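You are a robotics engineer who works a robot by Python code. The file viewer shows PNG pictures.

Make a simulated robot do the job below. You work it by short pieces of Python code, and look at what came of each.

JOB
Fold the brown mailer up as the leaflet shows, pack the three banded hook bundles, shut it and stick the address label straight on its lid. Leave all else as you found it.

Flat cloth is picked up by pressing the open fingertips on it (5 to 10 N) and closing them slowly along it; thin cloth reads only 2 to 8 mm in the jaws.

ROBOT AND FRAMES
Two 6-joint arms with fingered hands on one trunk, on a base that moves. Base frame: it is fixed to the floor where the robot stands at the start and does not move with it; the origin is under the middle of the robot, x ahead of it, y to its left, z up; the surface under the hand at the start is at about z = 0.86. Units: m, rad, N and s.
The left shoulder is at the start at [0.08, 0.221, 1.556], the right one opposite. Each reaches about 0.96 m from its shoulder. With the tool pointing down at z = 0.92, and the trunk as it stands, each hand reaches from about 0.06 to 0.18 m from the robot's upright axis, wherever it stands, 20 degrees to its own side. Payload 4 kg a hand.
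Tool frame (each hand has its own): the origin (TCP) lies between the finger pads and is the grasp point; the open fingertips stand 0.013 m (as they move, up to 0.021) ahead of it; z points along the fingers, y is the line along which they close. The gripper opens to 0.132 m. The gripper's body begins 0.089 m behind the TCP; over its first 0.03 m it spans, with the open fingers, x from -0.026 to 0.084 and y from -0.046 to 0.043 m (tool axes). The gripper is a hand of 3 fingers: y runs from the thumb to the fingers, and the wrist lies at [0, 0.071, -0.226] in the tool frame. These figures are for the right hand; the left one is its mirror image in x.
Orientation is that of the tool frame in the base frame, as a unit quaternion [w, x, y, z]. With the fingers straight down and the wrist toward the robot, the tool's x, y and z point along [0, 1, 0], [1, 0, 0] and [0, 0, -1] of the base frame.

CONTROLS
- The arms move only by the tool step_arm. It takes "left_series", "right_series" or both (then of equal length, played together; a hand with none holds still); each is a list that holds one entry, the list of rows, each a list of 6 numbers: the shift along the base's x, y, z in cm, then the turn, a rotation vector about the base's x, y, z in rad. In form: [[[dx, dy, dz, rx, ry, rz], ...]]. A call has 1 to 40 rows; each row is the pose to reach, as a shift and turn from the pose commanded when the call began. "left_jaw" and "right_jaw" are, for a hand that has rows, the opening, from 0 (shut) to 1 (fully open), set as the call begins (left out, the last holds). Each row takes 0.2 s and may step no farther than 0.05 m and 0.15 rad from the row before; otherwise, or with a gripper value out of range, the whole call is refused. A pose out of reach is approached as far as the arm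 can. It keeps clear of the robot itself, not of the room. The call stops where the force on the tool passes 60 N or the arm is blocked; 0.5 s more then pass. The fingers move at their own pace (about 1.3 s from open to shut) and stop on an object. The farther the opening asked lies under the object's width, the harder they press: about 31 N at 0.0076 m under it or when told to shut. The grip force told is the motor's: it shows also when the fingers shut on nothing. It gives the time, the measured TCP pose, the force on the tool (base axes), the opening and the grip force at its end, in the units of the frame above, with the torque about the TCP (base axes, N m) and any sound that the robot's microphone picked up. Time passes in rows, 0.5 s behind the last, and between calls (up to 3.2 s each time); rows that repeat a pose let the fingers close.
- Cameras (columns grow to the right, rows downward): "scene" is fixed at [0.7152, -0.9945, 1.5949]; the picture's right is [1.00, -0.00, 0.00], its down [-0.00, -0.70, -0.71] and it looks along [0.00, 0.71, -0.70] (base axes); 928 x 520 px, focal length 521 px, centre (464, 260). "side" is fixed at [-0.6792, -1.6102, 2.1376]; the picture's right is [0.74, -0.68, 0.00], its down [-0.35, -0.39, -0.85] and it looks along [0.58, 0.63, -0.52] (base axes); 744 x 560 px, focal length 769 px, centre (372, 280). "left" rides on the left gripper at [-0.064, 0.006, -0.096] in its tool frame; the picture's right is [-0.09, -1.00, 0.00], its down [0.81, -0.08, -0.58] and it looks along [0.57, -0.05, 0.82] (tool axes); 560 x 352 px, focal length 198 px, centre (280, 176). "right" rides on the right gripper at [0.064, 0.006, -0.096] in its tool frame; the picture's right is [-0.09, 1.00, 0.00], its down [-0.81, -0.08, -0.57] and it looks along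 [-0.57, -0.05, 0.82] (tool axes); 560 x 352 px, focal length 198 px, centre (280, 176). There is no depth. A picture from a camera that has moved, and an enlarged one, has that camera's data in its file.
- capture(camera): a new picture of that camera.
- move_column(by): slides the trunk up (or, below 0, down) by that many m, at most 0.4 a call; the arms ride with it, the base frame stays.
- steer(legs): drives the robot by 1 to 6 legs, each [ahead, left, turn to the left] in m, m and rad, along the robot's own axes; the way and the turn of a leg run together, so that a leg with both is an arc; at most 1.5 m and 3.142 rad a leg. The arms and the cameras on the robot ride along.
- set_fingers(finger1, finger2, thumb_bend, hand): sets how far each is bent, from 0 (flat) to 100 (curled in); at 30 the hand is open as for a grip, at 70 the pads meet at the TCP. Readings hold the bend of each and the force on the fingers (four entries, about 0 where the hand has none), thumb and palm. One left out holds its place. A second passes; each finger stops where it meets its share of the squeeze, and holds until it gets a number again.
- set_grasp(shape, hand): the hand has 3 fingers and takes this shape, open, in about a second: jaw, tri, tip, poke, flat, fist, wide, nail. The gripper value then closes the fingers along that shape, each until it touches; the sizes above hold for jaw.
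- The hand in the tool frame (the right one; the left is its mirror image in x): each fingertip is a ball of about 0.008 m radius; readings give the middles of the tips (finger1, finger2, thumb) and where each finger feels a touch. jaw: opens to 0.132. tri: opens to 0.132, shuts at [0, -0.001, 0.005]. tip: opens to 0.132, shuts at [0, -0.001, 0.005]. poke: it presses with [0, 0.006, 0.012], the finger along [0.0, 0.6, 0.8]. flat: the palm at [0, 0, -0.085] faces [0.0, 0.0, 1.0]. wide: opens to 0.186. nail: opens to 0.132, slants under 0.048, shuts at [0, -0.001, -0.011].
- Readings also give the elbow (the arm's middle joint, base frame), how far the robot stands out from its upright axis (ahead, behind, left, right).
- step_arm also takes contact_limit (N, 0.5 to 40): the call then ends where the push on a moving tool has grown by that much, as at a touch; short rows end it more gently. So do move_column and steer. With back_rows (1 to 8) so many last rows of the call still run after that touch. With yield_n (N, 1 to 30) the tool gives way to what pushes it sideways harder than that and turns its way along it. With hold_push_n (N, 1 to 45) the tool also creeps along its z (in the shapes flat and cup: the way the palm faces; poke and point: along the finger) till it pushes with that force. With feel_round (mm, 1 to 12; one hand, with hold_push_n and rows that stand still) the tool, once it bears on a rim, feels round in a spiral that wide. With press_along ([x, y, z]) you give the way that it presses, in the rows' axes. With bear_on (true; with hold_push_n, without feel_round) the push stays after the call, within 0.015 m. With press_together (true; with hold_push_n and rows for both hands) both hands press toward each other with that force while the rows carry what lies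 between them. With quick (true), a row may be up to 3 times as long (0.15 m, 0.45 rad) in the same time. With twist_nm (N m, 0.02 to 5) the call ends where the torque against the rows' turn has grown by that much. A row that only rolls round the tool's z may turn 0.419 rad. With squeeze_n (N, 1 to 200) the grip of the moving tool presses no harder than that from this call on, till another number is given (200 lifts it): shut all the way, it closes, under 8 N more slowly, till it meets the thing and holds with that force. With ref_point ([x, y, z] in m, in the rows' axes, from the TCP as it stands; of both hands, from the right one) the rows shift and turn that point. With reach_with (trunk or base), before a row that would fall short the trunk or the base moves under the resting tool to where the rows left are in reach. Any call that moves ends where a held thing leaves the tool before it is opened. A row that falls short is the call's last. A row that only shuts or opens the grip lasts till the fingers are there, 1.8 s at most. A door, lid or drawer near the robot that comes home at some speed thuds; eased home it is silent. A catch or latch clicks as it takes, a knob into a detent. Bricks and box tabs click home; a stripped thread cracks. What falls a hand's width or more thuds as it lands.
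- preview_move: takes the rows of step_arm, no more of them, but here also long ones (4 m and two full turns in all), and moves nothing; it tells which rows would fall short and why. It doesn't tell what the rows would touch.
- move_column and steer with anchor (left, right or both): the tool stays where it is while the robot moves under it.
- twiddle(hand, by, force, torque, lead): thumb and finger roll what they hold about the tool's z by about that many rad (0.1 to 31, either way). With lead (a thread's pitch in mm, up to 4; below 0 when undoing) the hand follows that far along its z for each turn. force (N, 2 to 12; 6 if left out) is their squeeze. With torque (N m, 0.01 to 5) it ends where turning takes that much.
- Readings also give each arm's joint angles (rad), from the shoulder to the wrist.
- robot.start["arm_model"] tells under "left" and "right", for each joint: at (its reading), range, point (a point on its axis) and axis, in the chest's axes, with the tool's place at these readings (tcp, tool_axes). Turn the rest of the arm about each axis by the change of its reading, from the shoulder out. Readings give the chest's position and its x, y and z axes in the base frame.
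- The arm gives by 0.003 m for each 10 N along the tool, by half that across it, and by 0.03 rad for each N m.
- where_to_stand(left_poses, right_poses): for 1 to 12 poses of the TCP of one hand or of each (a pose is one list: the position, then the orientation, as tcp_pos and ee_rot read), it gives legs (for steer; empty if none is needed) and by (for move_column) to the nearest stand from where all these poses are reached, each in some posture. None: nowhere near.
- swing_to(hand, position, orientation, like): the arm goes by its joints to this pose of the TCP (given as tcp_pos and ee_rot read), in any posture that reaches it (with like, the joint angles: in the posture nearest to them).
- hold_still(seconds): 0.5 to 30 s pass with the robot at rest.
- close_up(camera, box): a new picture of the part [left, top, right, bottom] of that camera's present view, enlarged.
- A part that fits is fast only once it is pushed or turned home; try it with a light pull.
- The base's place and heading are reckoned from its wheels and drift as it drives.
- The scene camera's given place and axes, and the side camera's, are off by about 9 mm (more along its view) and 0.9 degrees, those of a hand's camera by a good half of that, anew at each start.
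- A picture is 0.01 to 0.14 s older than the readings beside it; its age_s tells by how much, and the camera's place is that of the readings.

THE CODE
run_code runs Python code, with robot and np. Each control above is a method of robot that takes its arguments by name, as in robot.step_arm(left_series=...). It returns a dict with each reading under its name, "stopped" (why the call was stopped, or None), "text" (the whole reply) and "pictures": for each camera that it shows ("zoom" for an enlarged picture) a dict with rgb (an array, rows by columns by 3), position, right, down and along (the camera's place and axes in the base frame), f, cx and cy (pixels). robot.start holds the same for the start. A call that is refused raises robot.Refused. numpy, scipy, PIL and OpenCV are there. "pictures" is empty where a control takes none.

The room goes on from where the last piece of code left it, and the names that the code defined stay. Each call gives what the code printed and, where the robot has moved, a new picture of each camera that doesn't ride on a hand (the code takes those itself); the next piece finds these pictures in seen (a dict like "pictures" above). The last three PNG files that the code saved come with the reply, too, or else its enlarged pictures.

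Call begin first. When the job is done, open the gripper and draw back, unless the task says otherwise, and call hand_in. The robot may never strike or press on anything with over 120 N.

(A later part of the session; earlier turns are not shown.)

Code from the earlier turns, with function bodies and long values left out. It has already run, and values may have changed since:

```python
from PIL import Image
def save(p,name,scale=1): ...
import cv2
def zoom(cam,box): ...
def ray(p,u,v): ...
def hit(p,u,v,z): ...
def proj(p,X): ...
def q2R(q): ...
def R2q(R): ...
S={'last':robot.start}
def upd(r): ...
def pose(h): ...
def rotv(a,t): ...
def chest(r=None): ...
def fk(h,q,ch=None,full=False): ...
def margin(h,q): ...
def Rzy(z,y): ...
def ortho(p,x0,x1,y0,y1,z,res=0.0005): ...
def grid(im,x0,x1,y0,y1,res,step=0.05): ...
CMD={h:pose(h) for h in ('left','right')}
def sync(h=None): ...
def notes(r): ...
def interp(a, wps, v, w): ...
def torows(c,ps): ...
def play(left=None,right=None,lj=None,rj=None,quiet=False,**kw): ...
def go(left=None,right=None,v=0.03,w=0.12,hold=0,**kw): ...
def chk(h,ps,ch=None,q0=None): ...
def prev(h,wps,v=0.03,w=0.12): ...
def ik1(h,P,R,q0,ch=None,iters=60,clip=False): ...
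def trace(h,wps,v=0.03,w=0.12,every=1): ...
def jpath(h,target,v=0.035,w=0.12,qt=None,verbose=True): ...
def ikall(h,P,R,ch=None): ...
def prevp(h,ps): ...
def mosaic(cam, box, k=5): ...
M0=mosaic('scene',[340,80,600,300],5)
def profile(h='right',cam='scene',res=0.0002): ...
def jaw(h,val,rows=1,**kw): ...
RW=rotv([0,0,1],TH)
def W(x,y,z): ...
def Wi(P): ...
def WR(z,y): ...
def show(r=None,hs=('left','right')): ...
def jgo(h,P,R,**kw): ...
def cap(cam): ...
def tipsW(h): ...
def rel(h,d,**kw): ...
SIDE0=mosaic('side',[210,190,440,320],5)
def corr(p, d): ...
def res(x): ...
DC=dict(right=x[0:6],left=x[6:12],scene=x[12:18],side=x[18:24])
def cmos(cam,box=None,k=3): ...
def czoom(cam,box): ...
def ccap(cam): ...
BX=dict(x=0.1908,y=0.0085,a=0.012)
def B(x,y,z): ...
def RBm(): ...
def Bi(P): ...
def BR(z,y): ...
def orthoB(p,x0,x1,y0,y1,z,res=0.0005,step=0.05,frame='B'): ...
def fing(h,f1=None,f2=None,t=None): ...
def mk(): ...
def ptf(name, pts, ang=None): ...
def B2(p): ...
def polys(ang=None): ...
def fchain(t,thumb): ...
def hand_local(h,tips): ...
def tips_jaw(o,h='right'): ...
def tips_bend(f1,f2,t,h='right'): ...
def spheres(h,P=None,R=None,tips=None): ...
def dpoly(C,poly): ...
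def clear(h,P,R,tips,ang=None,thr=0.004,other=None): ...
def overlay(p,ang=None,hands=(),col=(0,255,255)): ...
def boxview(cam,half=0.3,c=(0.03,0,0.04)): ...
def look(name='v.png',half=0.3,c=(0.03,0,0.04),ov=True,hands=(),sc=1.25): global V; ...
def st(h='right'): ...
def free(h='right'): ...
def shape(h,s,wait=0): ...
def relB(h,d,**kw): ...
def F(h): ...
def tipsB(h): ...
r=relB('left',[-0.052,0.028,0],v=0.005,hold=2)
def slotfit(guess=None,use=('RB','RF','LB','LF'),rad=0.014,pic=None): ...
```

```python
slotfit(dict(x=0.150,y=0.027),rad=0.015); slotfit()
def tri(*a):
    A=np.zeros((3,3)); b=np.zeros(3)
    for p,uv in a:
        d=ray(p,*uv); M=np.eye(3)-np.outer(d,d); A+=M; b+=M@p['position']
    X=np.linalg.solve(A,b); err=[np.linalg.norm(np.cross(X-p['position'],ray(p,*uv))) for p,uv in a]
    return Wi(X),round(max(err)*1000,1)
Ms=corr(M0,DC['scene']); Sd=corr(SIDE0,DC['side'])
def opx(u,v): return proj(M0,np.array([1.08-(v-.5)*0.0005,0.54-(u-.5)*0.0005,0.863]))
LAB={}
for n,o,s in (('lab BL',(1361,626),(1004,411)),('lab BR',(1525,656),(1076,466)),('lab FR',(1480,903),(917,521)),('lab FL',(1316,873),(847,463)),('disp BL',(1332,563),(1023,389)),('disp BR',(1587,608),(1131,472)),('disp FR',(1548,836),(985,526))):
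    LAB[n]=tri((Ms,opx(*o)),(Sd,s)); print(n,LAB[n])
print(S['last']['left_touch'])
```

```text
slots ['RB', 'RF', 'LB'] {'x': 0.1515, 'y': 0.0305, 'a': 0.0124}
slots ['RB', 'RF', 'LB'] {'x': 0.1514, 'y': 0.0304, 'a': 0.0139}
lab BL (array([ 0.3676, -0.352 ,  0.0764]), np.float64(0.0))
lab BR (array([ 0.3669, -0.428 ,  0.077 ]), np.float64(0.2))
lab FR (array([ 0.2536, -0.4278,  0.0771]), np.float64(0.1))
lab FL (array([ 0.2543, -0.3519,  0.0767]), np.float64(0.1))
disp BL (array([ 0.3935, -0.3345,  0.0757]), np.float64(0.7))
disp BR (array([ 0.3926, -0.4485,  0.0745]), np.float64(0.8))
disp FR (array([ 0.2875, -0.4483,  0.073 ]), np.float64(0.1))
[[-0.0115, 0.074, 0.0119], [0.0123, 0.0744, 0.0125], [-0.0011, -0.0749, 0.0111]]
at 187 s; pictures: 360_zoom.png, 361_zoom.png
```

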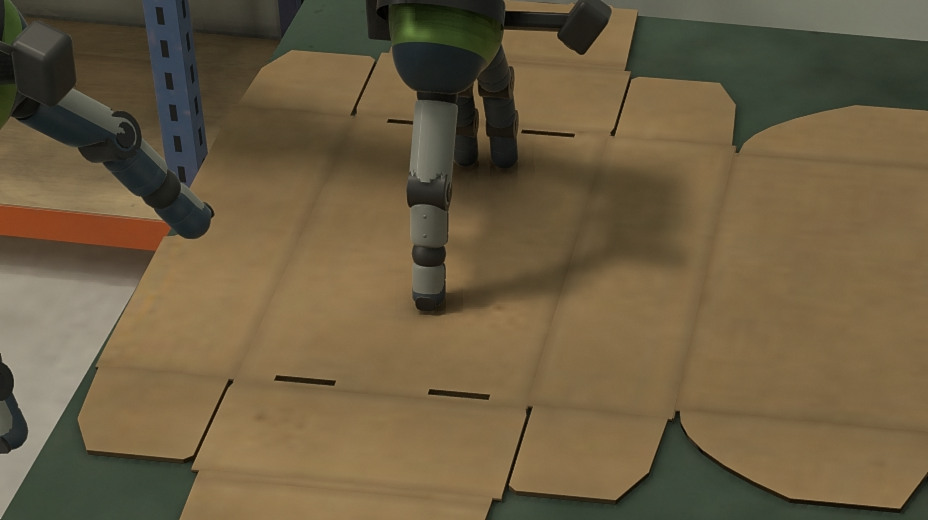

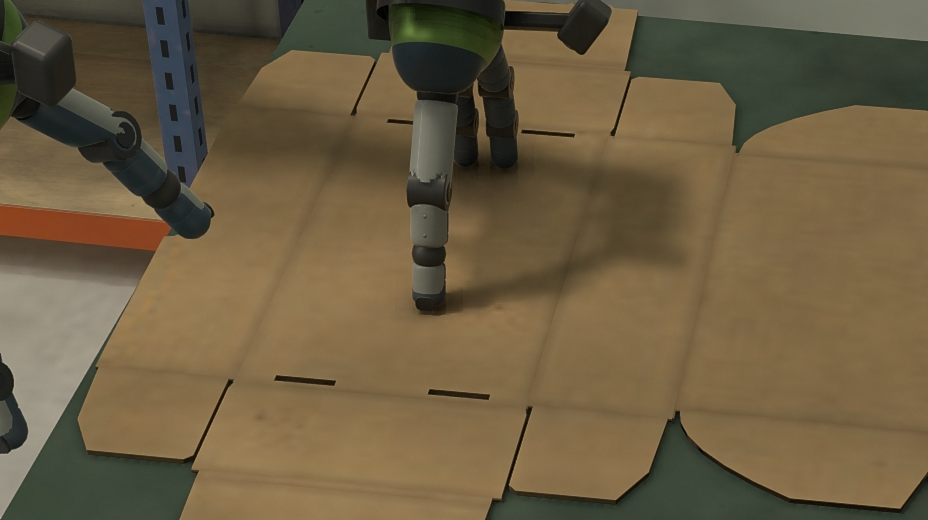

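```python
r=relB('left',[0,0,-0.002],hold=2)
def at(h,Xb,Rw,tip):  # TCP pose that puts tool point tip at box point Xb
    return (B(*Xb)-Rw@np.array(tip,float),Rw)
fing('right',70,70,30); upd(robot.hold_still(seconds=0.5)); st()
tF=np.mean(S['last']['right_fingertips'][:2],0)
a=np.radians(18); Rn=BR((0,np.sin(a),-np.cos(a)),(0,-np.cos(a),-np.sin(a)))
P,R=at('right',(-0.003,-0.312,0.04),Rn,tF); print(ikall('right',P,R), clear('right',P-[0,0,0.029],R,S['last']['right_fingertips']))
r=jgo('right',P,R)
r=relB('right',[0,0,-0.02],v=0.01); r=relB('right',[0,0,-0.015],v=0.0015,contact_limit=2.5); print(tipsB('right')); st()
def closeup(Xb,name,half=0.06,cams=('scene','side')):
    ims=[]
    for k in cams:
        if k in ('scene','side'): p=boxview(k,half,Xb)
        else:
            b=ccap(k); uv=proj(b,B(*Xb)); s=min(270,max(47,b['f']*half/((B(*Xb)-b['position'])@b['along'])))
            u=np.clip(uv[0],s,560-s); v=np.clip(uv[1],s*.628,352-s*.628); p=czoom(k,[u-s,v-s*.628,u+s,v+s*.628])
        V[k]=p; im=np.asarray(p['rgb']).astype('uint8'); ims.append(im)
    Hh=max(i.shape[0] for i in ims); im=np.hstack([np.pad(i,((0,Hh-i.shape[0]),(0,0),(0,0))) for i in ims])
    s=min(1.3,1950/im.shape[1]); Image.fromarray(cv2.resize(im,None,fx=s,fy=s,interpolation=cv2.INTER_CUBIC)).save(name)
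closeup((0,-0.295,0.01),'g.png',0.08,('side','right'))
```

```text
left pW [0.1597 0.049  0.0143] y [-0.01  1.    0.  ] z [ 0.  0. -1.] FW [ 0.2 -1.5  8.4] op 0.1321 g 0.1
[[0.012, 0.0078, 0.0062], [-0.0124, 0.0084, 0.0053], [-0.0002, -0.0756, 0.0042]] [70.0, 70.0, 30.0] [0.1, 0.0, 0.0, 0.1, 0.1, 0.0] 0.1 None
[array([ 0.3649,  0.3634,  0.    ,  1.1154,  0.9556, -1.8378,  1.2866]), array([ 0.3649,  0.3632,  0.    ,  1.1159, -2.1858,  1.8378, -1.8546])] {'table': ('f1c', 2.7)}
right pW [ 0.148  -0.2767  0.0489] y [ 0.02 -0.95 -0.3 ] z [-0.01  0.3  -0.95] FW [ 0.5 -0.2  0. ] op 0.0687 g 0.2
right pW [ 0.1496 -0.2765  0.0282] y [ 0.01 -0.95 -0.3 ] z [-0.01  0.3  -0.95] FW [-0.1 -0.9  0. ] op 0.0687 g 0.1
right pW [ 0.15   -0.2741  0.017 ] y [ 0.02 -0.95 -0.3 ] z [-0.01  0.3  -0.95] FW [ 0.8 -1.   1.1] op 0.0684 g 0.1
[[ 0.007  -0.3097  0.0093]
 [-0.0181 -0.3109  0.0095]
 [-0.0062 -0.2311  0.0359]]
[[0.0127, 0.0074, 0.0056], [-0.0124, 0.0084, 0.0053], [-0.0002, -0.0756, 0.0042]] [70.0, 70.0, 30.0] [0.5, 0.0, 0.0, 0.1, 0.1, 0.0] 0.1 [[0.0147, 0.0074, 0.0155], None, None]
at 196 s; pictures: scene, side, g.png
```

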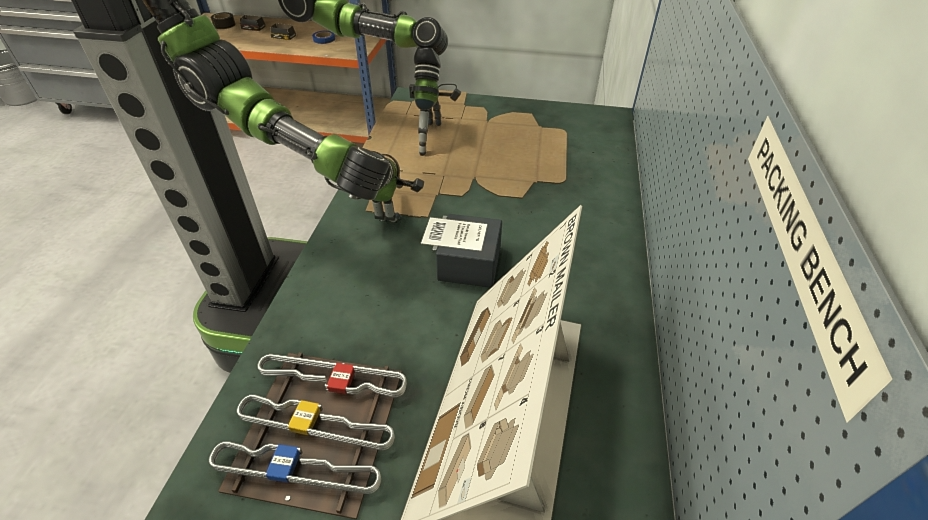

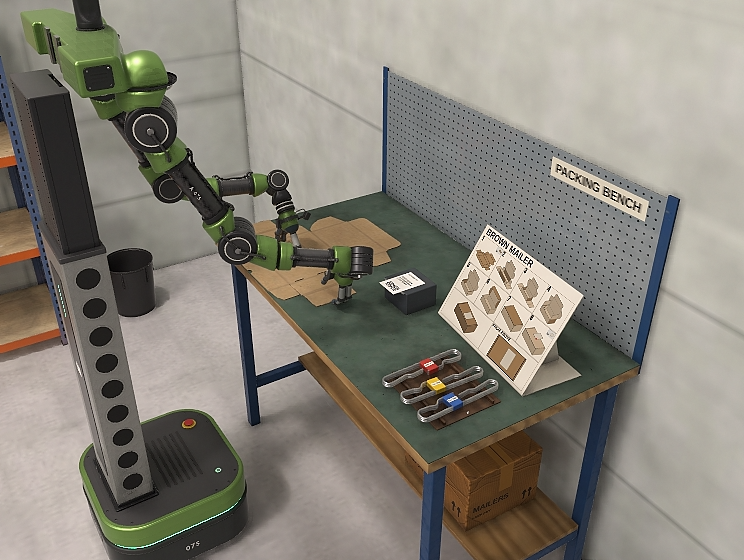

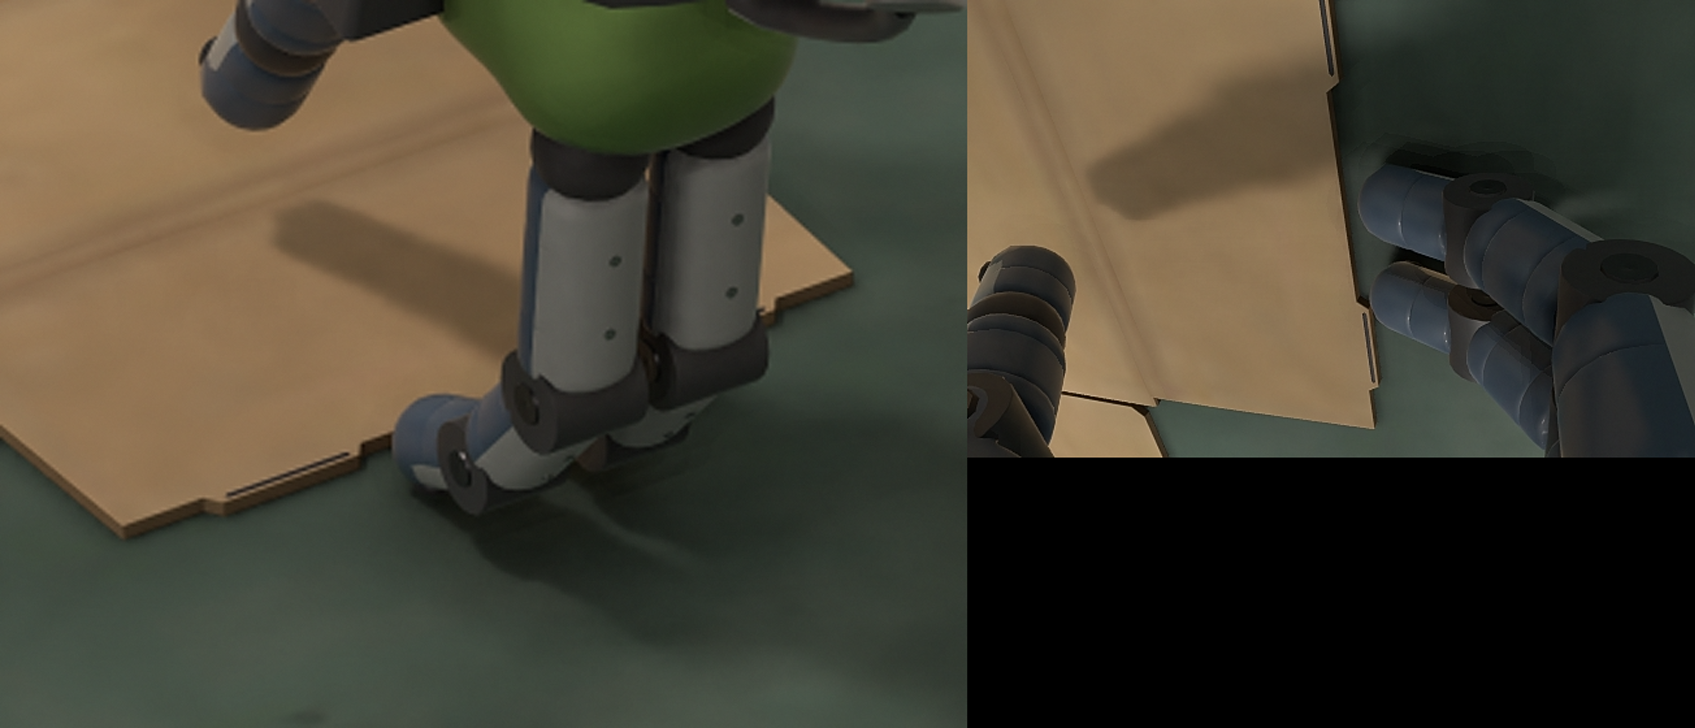

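```python
r=relB('right',[0.004,0.004,-0.001],v=0.002,hold=1)
for i in range(5):
    r=relB('right',[0,0.003,0],v=0.001,hold=2,quiet=True); print(F('right').round(1),F('left').round(1),tipsB('right')[:2].round(4).tolist(),r['right_finger forces'][:2],r.get('right_touch'))
    if F('right')[1]<-5.5: break
closeup((0,-0.295,0.01),'g.png',0.08,('side','right'))
```

```text
right pW [ 0.1548 -0.2719  0.0168] y [ 0.02 -0.95 -0.3 ] z [-0.01  0.3  -0.95] FW [-0.9 -0.7  7.5] op 0.0668 g 2.8
  >> stopped in row 5 (right hand): the held thing left the tool; the commanded pose is now the measured one
[-0.5 -0.8  2.6] [-0.2  0.2  3.2] [[0.0125, -0.302, 0.0086], [-0.012, -0.3054, 0.0074]] [1.2, 2.0] [[0.0124, 0.0009, 0.0125], [-0.0109, 0.0055, 0.0139], None]
[-0.1 -0.9  2.7] [-0.1  0.1  3. ] [[0.0111, -0.3057, 0.0089], [-0.0128, -0.3031, 0.009]] [1.8, 1.3] [[0.0136, 0.0079, 0.0125], [-0.0089, 0.0066, 0.0137], None]
  >> stopped in row 3 (right hand): the held thing left the tool; the commanded pose is now the measured one
[0.6 0.1 0.8] [-0.   0.1  3.1] [[0.0112, -0.3086, 0.0086], [-0.0128, -0.3044, 0.0102]] [1.2, 0.0] [[0.0137, 0.0125, 0.0132], None, None]
[ 0.1 -4.   2.5] [-0.5  1.5  3. ] [[0.0113, -0.2973, 0.0088], [-0.0123, -0.3021, 0.0099]] [3.3, 0.0] [[0.0121, 0.002, 0.013], None, None]
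[ 0.4 -0.7  0.9] [-0.8  0.2  2.1] [[0.0113, -0.3005, 0.0087], [-0.0123, -0.2979, 0.0092]] [1.2, 0.0] [[0.0136, 0.0093, 0.0138], None, None]
at 205 s; pictures: scene, side, g.png
```

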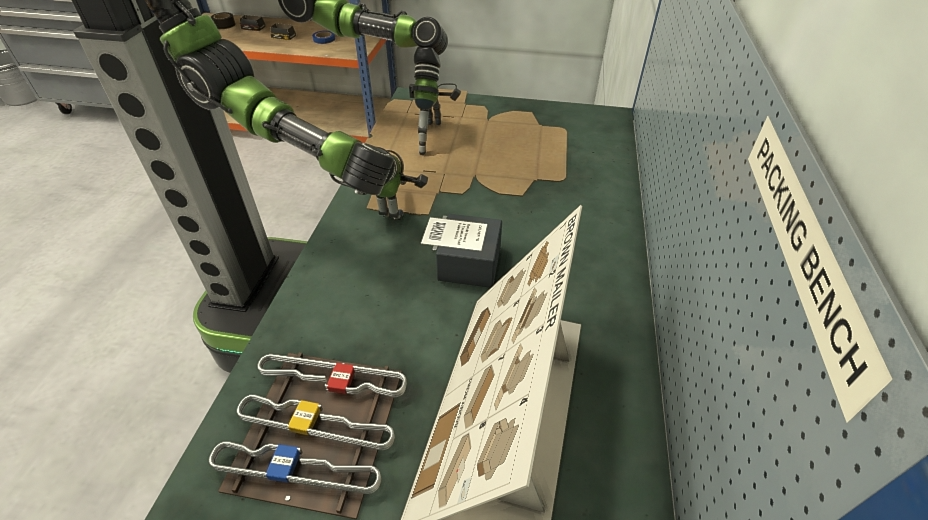

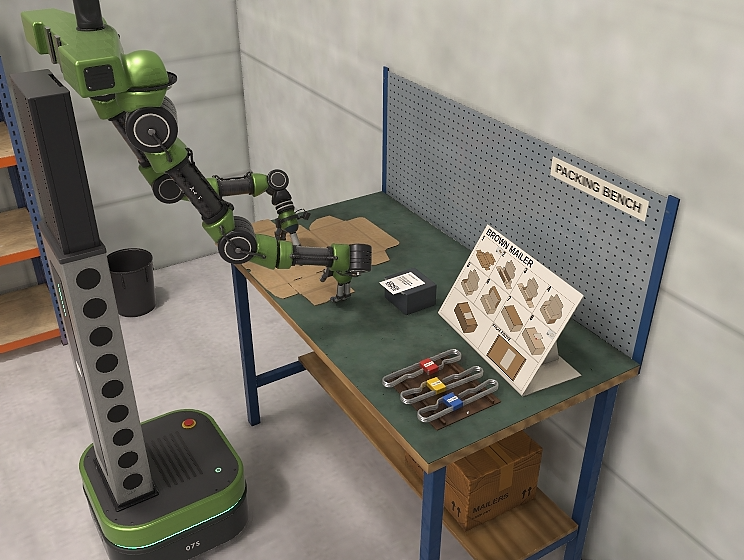

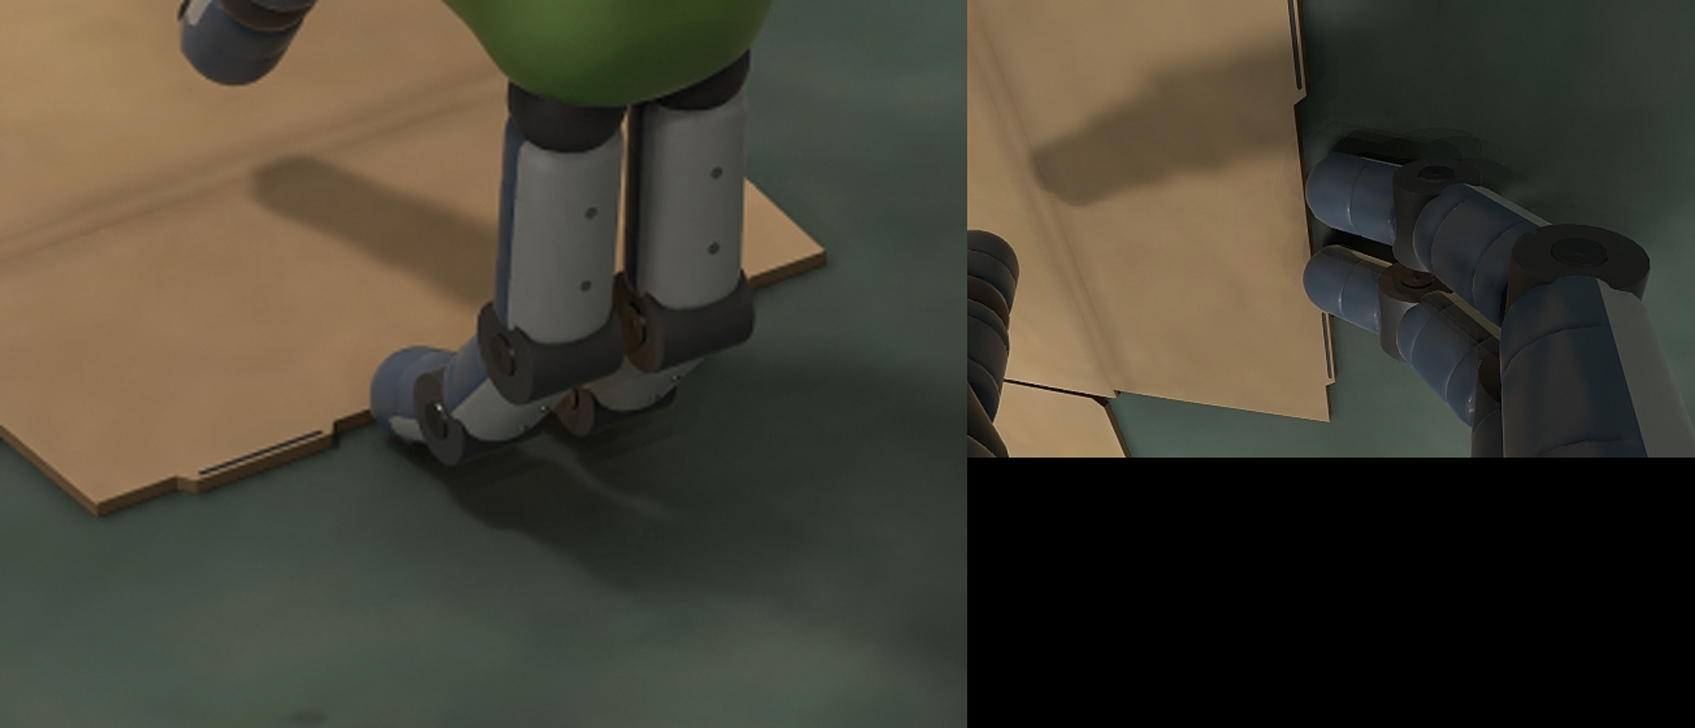

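```python
r=relB('right',[0,-0.01,0.02],v=0.01)
def bear(h,n,rows=6):
    r=play(**{h:[CMD[h]]*rows},hold_push_n=n,bear_on=True); return r
r=bear('left',15); print(r['text'].split('\n')[-1])
shape('right','nail'); jaw('right',0.3); st()
slotfit(use=('RB','RF','LB'))
tF=np.mean(S['last']['right_fingertips'][:2],0)
a=np.radians(5); Rn=BR((0,np.sin(a),-np.cos(a)),(0,-np.cos(a),-np.sin(a)))
r=go(right=at('right',(0.0,-0.309,0.02),Rn,tF))
r=relB('right',[0,0,-0.015],v=0.0015,contact_limit=2.5); print(tipsB('right')); st()
for i in range(6):
    r=relB('right',[0,0.003,0],v=0.001,hold=2,quiet=True); print(F('right').round(1),F('left').round(1),tipsB('right').round(4).tolist(),r['right_finger forces'][:2],r.get('right_touch'))
    if F('right')[1]<-5.5: break
closeup((0,-0.295,0.01),'g.png',0.08,('side','right'))
```

```text
right pW [ 0.1523 -0.2706  0.0353] y [ 0.02 -0.95 -0.3 ] z [-0.01  0.3  -0.95] FW [ 0.1 -0.8  0.3] op 0.0682 g 0.0
left pW [0.1605 0.0493 0.0127] y [-0.01  1.   -0.  ] z [ 0.01 -0.   -1.  ] FW [-2.9  1.3 13.4] op 0.1317 g 0.1
chest axes: [[0.9841, -0.1775, -0.001], [0.1775, 0.9841, 0.0005], [0.0009, -0.0007, 1.0]]
[[0.0121, 0.0285, -0.011], [-0.0121, 0.0284, -0.0117], [0.001, -0.0293, -0.012]] [62.0, 62.0, 48.0] [0.0, 0.0, 0.0, 0.1, 0.0, 0.0] 0.0 None
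slots ['RB', 'LB'] {'x': 0.1511, 'y': 0.0381, 'a': 0.0169}
right pW [ 0.1554 -0.2411  0.0134] y [ 0.02 -1.   -0.08] z [-0.    0.08 -1.  ] FW [0.4 1.5 0.4] op 0.0399 g 0.1
  >> stopped in row 10 (right hand): the force on the tool changed by as much as was asked; the commanded pose now lies on the row's line, as far along as the tool got
STOPPED: stopped in row 10 (right hand): the force on the tool changed by as much as was asked; the commanded pose now lies on the row's line, as far along as the tool got
right pW [ 0.1576 -0.2417 -0.0004] y [ 0.02 -1.   -0.08] z [ 0.    0.08 -1.  ] FW [-0.   0.2  2.5] op 0.0392 g 0.0
[[ 0.0139 -0.3091  0.0083]
 [-0.0103 -0.3091  0.0089]
 [ 0.0027 -0.2516  0.014 ]]
[[0.0121, 0.0285, -0.011], [-0.0121, 0.0284, -0.0117], [0.001, -0.0293, -0.012]] [62.0, 62.0, 48.0] [0.0, 0.0, 0.0, 0.0, 2.3, 0.0] 0.0 [None, None, [0.0001, -0.0279, -0.0006]]
[0.3 0.6 1.8] [-3.2  0.6 14.2] [[0.0133, -0.3076, 0.0072], [-0.0109, -0.3076, 0.0079], [0.0022, -0.2501, 0.0128]] [0.0, 0.1] [None, None, [-0.0014, -0.0293, -0.0016]]
[-0.2 -0.5  1. ] [-1.8  0.8 14.9] [[0.014, -0.304, 0.0072], [-0.0102, -0.304, 0.0079], [0.0028, -0.2465, 0.0128]] [0.0, 0.1] [None, None, [-0.0018, -0.0286, -0.0006]]
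[-0.5 -4.7  3.2] [-1.3  0.8 14.6] [[0.0141, -0.3028, 0.0085], [-0.0102, -0.3026, 0.0081], [0.0026, -0.2448, 0.0136]] [2.2, 2.2] [[0.0118, 0.0234, -0.0043], [-0.0117, 0.0241, -0.0049], None]
[ 0.3 -8.6  2. ] [-0.9  1.7 12.1] [[0.014, -0.2994, 0.009], [-0.0097, -0.2993, 0.0085], [0.0035, -0.242, 0.0143]] [3.9, 4.0] [[0.0121, 0.0243, -0.0029], [-0.0111, 0.0238, -0.0034], None]
at 222 s; pictures: scene, side, g.png
```

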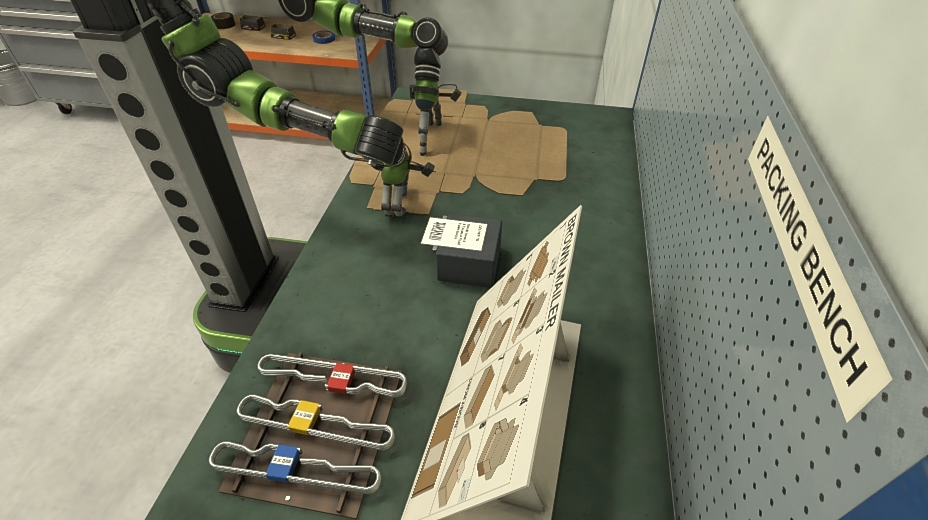

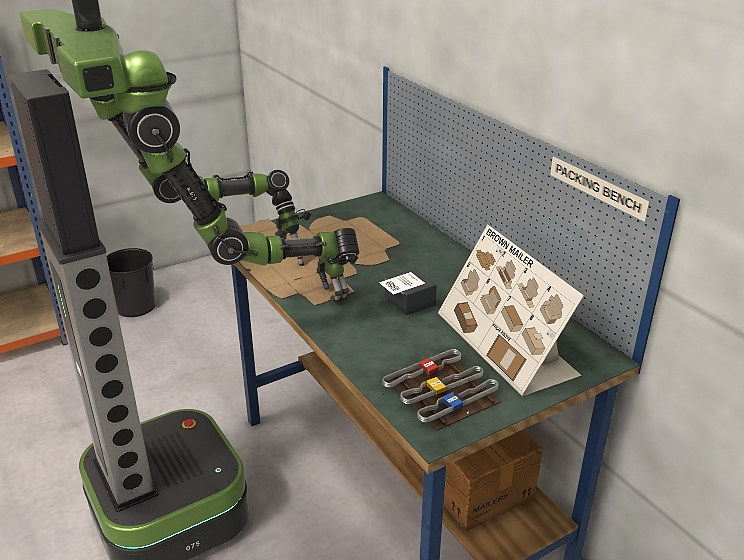

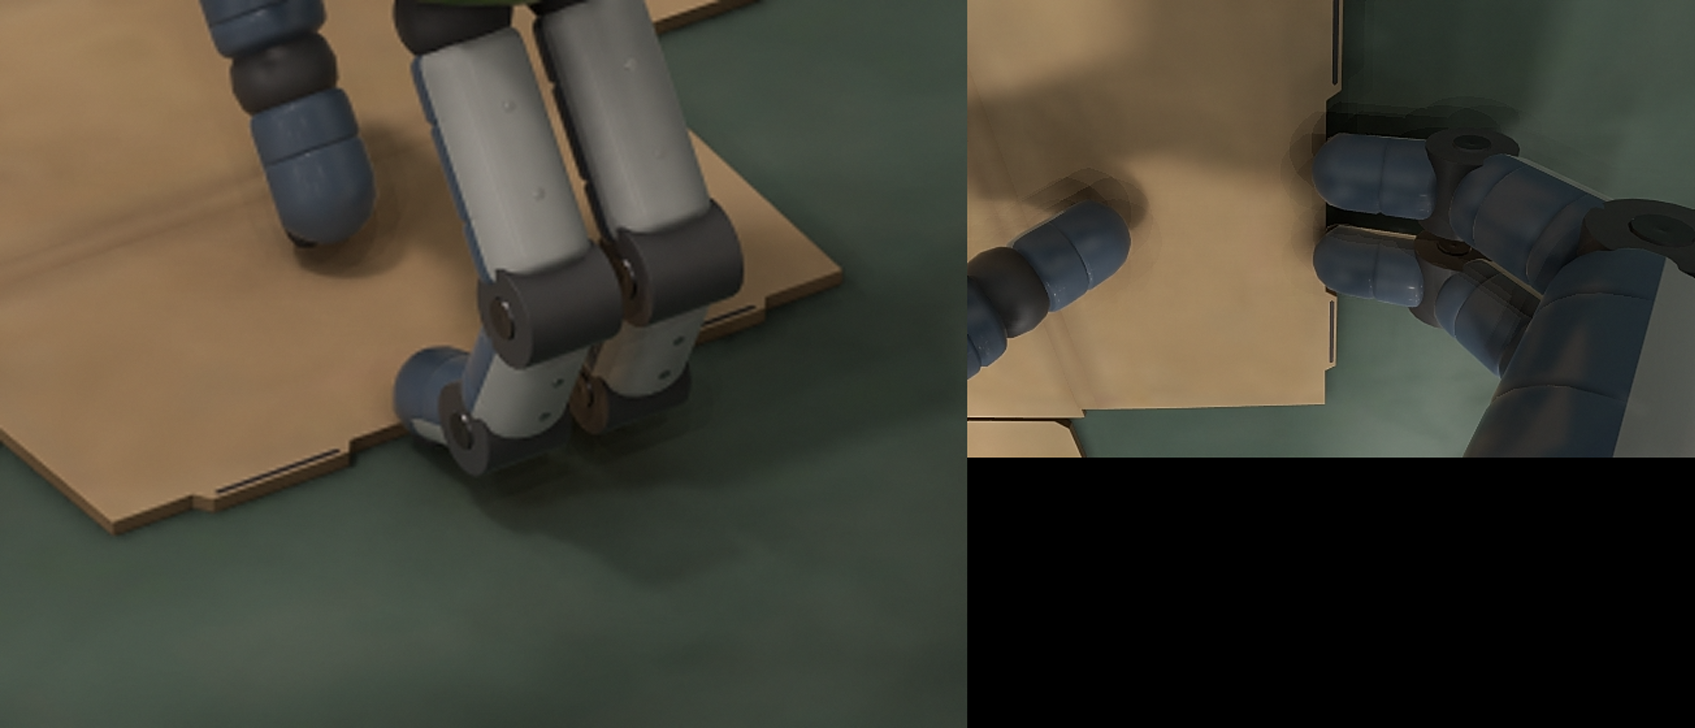

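```python
for i in range(6):
    r=relB('right',[0,0.0004,0.003],v=0.001,hold=1,quiet=True); print(F('right').round(1),F('left').round(1),tipsB('right').round(4).tolist(),r['right_finger forces'][:2],r.get('right_touch'))
closeup((0,-0.27,0.01),'g.png',0.1,('side','right'))
```

```text
[  0.9 -10.2  -0.2] [-1.1  5.2 15.6] [[0.0128, -0.2997, 0.0112], [-0.0109, -0.2996, 0.0106], [0.0023, -0.2423, 0.0166]] [5.0, 5.4] [[0.012, 0.0239, -0.004], [-0.0112, 0.0244, -0.0025], None]
[ 0.  -6.8  0.7] [-0.6  3.8 14.7] [[0.0116, -0.2965, 0.0141], [-0.0127, -0.2961, 0.014], [0.0005, -0.2401, 0.0192]] [3.6, 3.7] [[0.0131, 0.0232, -0.0031], [-0.0105, 0.0235, -0.0027], None]
[-2.2 -6.4  0.1] [-1.9  3.6 13.8] [[0.011, -0.2979, 0.0161], [-0.0123, -0.297, 0.0163], [0.0009, -0.2403, 0.0219]] [4.2, 3.2] [[0.0122, 0.0232, -0.0028], [-0.0116, 0.0233, -0.0028], None]
[ 0.3 -5.5 -0.2] [-0.1  3.2 14.7] [[0.0127, -0.2974, 0.0201], [-0.0106, -0.2966, 0.0202], [0.0024, -0.2398, 0.0258]] [2.7, 2.7] [[0.0135, 0.0241, -0.0028], [-0.0115, 0.0242, -0.0027], None]
[-0.7 -7.5  1.3] [ 0.6  4.6 14.5] [[0.0132, -0.2963, 0.0234], [-0.0101, -0.2954, 0.0236], [0.0032, -0.2387, 0.0292]] [2.8, 3.4] [[0.012, 0.0247, -0.0039], [-0.0107, 0.0241, -0.0031], None]
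[ 1.4 -6.5 -0.1] [-0.1  2.5 14.6] [[0.0136, -0.2961, 0.0245], [-0.0097, -0.2953, 0.0246], [0.0036, -0.2386, 0.0302]] [3.4, 3.6] [[0.0116, 0.0236, -0.0018], [-0.0108, 0.0235, -0.002], None]
at 230 s; pictures: scene, side, g.png
```

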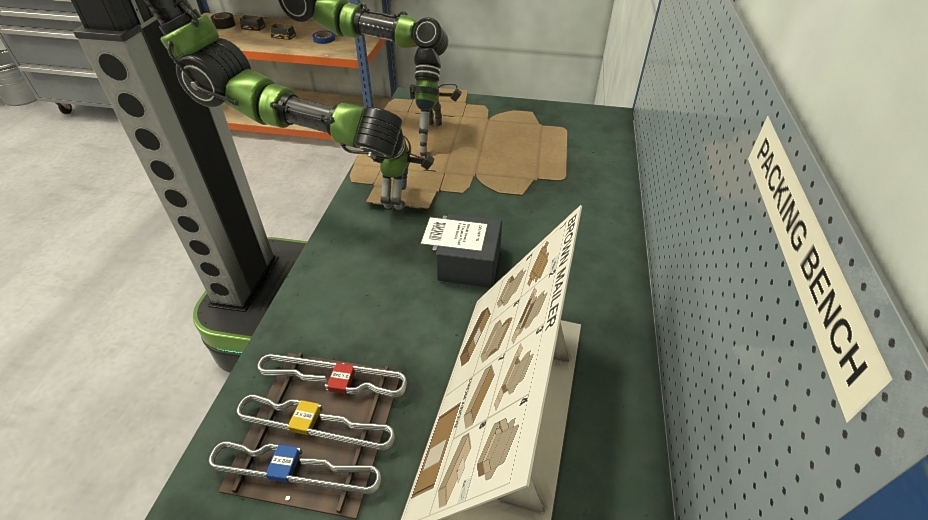

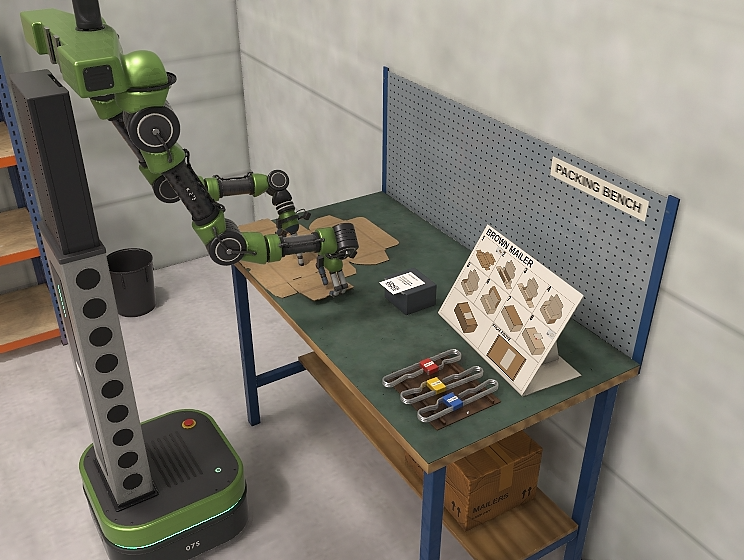

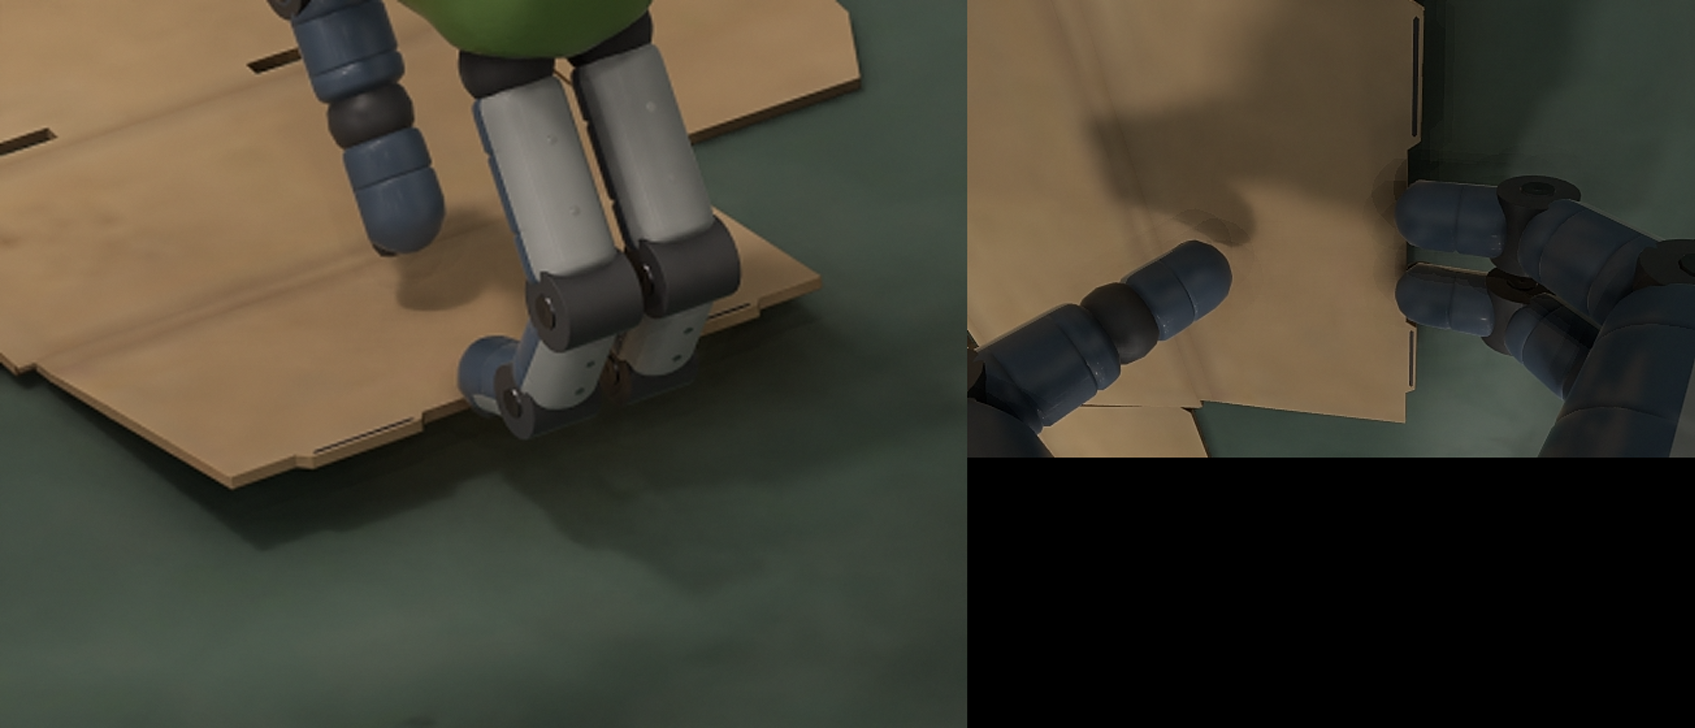

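```python
c0=np.array([-0.2915,0.0165]); hg=np.array([-0.218,0.0015]); rad=np.linalg.norm(c0-hg); a0=np.arctan2(c0[1]-hg[1],hg[0]-c0[0]); P0_=CMD['right'][0].copy(); R0_=CMD['right'][1]
for a in (20,30,40,50):
    c=hg+rad*np.array([-np.cos(np.radians(a)),np.sin(np.radians(a))]); d=c-c0
    r=go(right=(P0_+RBm()@np.array([0,d[0],d[1]]),R0_),v=0.003,hold=3,quiet=True); print(a,F('right').round(1),F('left').round(1),tipsB('right')[0].round(4),r['right_finger forces'][:2],r.get('right_touch'))
closeup((0,-0.25,0.03),'g.png',0.12,('side','right'))
```

```text
20 [ 0.6 -6.2  0.8] [ 0.   3.8 14. ] [ 0.0126 -0.2948  0.0362] [3.3, 3.2] [[0.0119, 0.0231, -0.0032], [-0.0111, 0.0224, -0.0038], None]
30 [ 1.2 -4.2  1.4] [-1.4  2.2 17.6] [ 0.0122 -0.2842  0.0498] [0.0, 3.8] [None, [-0.0115, 0.0257, -0.0026], None]
40 [ 0.7 -0.7 -0.1] [-1.2  2.2 16.2] [ 0.0128 -0.2795  0.0582] [0.1, 0.0] None
50 [ 0.1 -0.7  0.1] [-0.6  1.1 15.5] [ 0.0124 -0.2709  0.0677] [0.0, 0.1] None
at 238 s; pictures: scene, side, g.png
```

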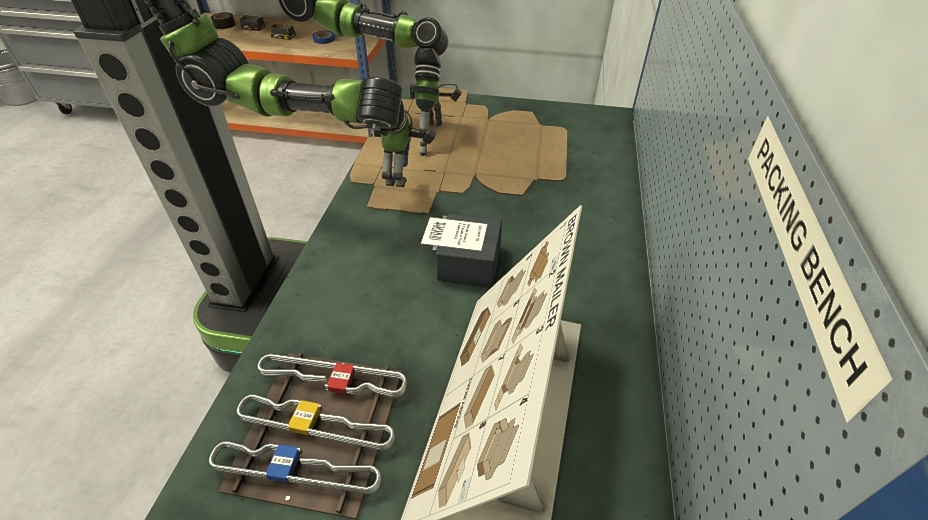

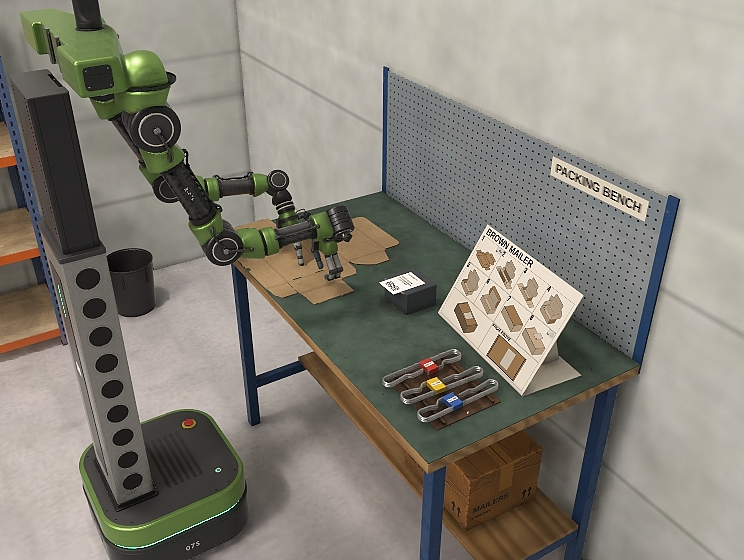

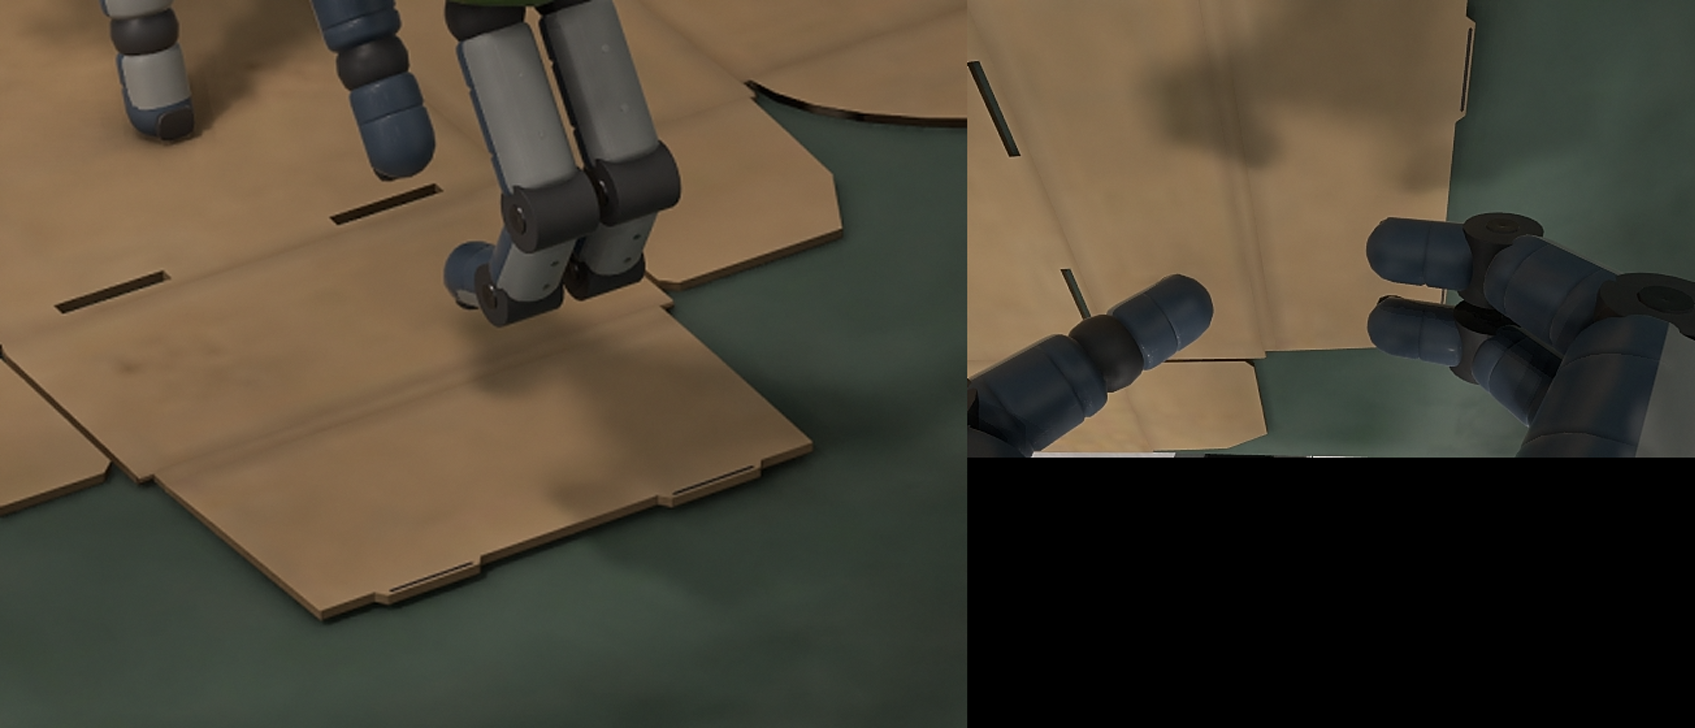

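```python
r=relB('right',[0,-0.03,0.04]); shape('right','jaw')
slotfit(use=('RB','RF','LB'))
r=go(left=(CMD['left'][0]+RW@np.array([-0.015,0,0]),None),v=0.003,hold_push_n=12)
print(r['text'][-300:])
slotfit(dict(x=BX['x']-0.01),use=('RB','RF','LB'))
r=go(left=(CMD['left'][0]+RW@np.array([-0.025,0,0]),None),v=0.003,hold_push_n=12)
slotfit(dict(x=BX['x']-0.018),use=('RB','RF','LB'),rad=0.016)
look()
```

```text
right pW [ 0.1559 -0.2321  0.1001] y [ 0.02 -1.   -0.08] z [-0.    0.08 -1.  ] FW [0.6 0.1 0.8] op 0.0398 g 0.0
slots ['RB', 'LB'] {'x': 0.1514, 'y': 0.0427, 'a': 0.0124}
left pW [0.1484 0.0495 0.0144] y [-0.01  1.    0.  ] z [ 0.01  0.   -1.  ] FW [ 5.1 -0.6 11.3] op 0.1316 g 0.1
bout the tool's z of: [1.396, -1.047]
trunk travel left (down, up): [-0.758, 0.082]
robot x, y, heading: [0.0767, 0.2468, -0.179]
stands out: [0.641, 0.29, 0.304, 0.367]
chest position: [0.0775, 0.2481, 1.5057]
chest axes: [[0.9841, -0.1777, -0.0021], [0.1777, 0.9841, 0.0005], [0.002, -0.0009, 1.0]]
slots ['RB', 'LB'] {'x': 0.148, 'y': 0.0424, 'a': 0.0154}
left pW [0.1239 0.0492 0.0128] y [-0.01  1.    0.  ] z [ 0.01  0.   -1.  ] FW [ 5.5 -0.  13.9] op 0.1317 g 0.0
slots ['RB', 'LB'] {'x': 0.1386, 'y': 0.0422, 'a': 0.0184}
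at 244 s; pictures: scene, side, v.png
```

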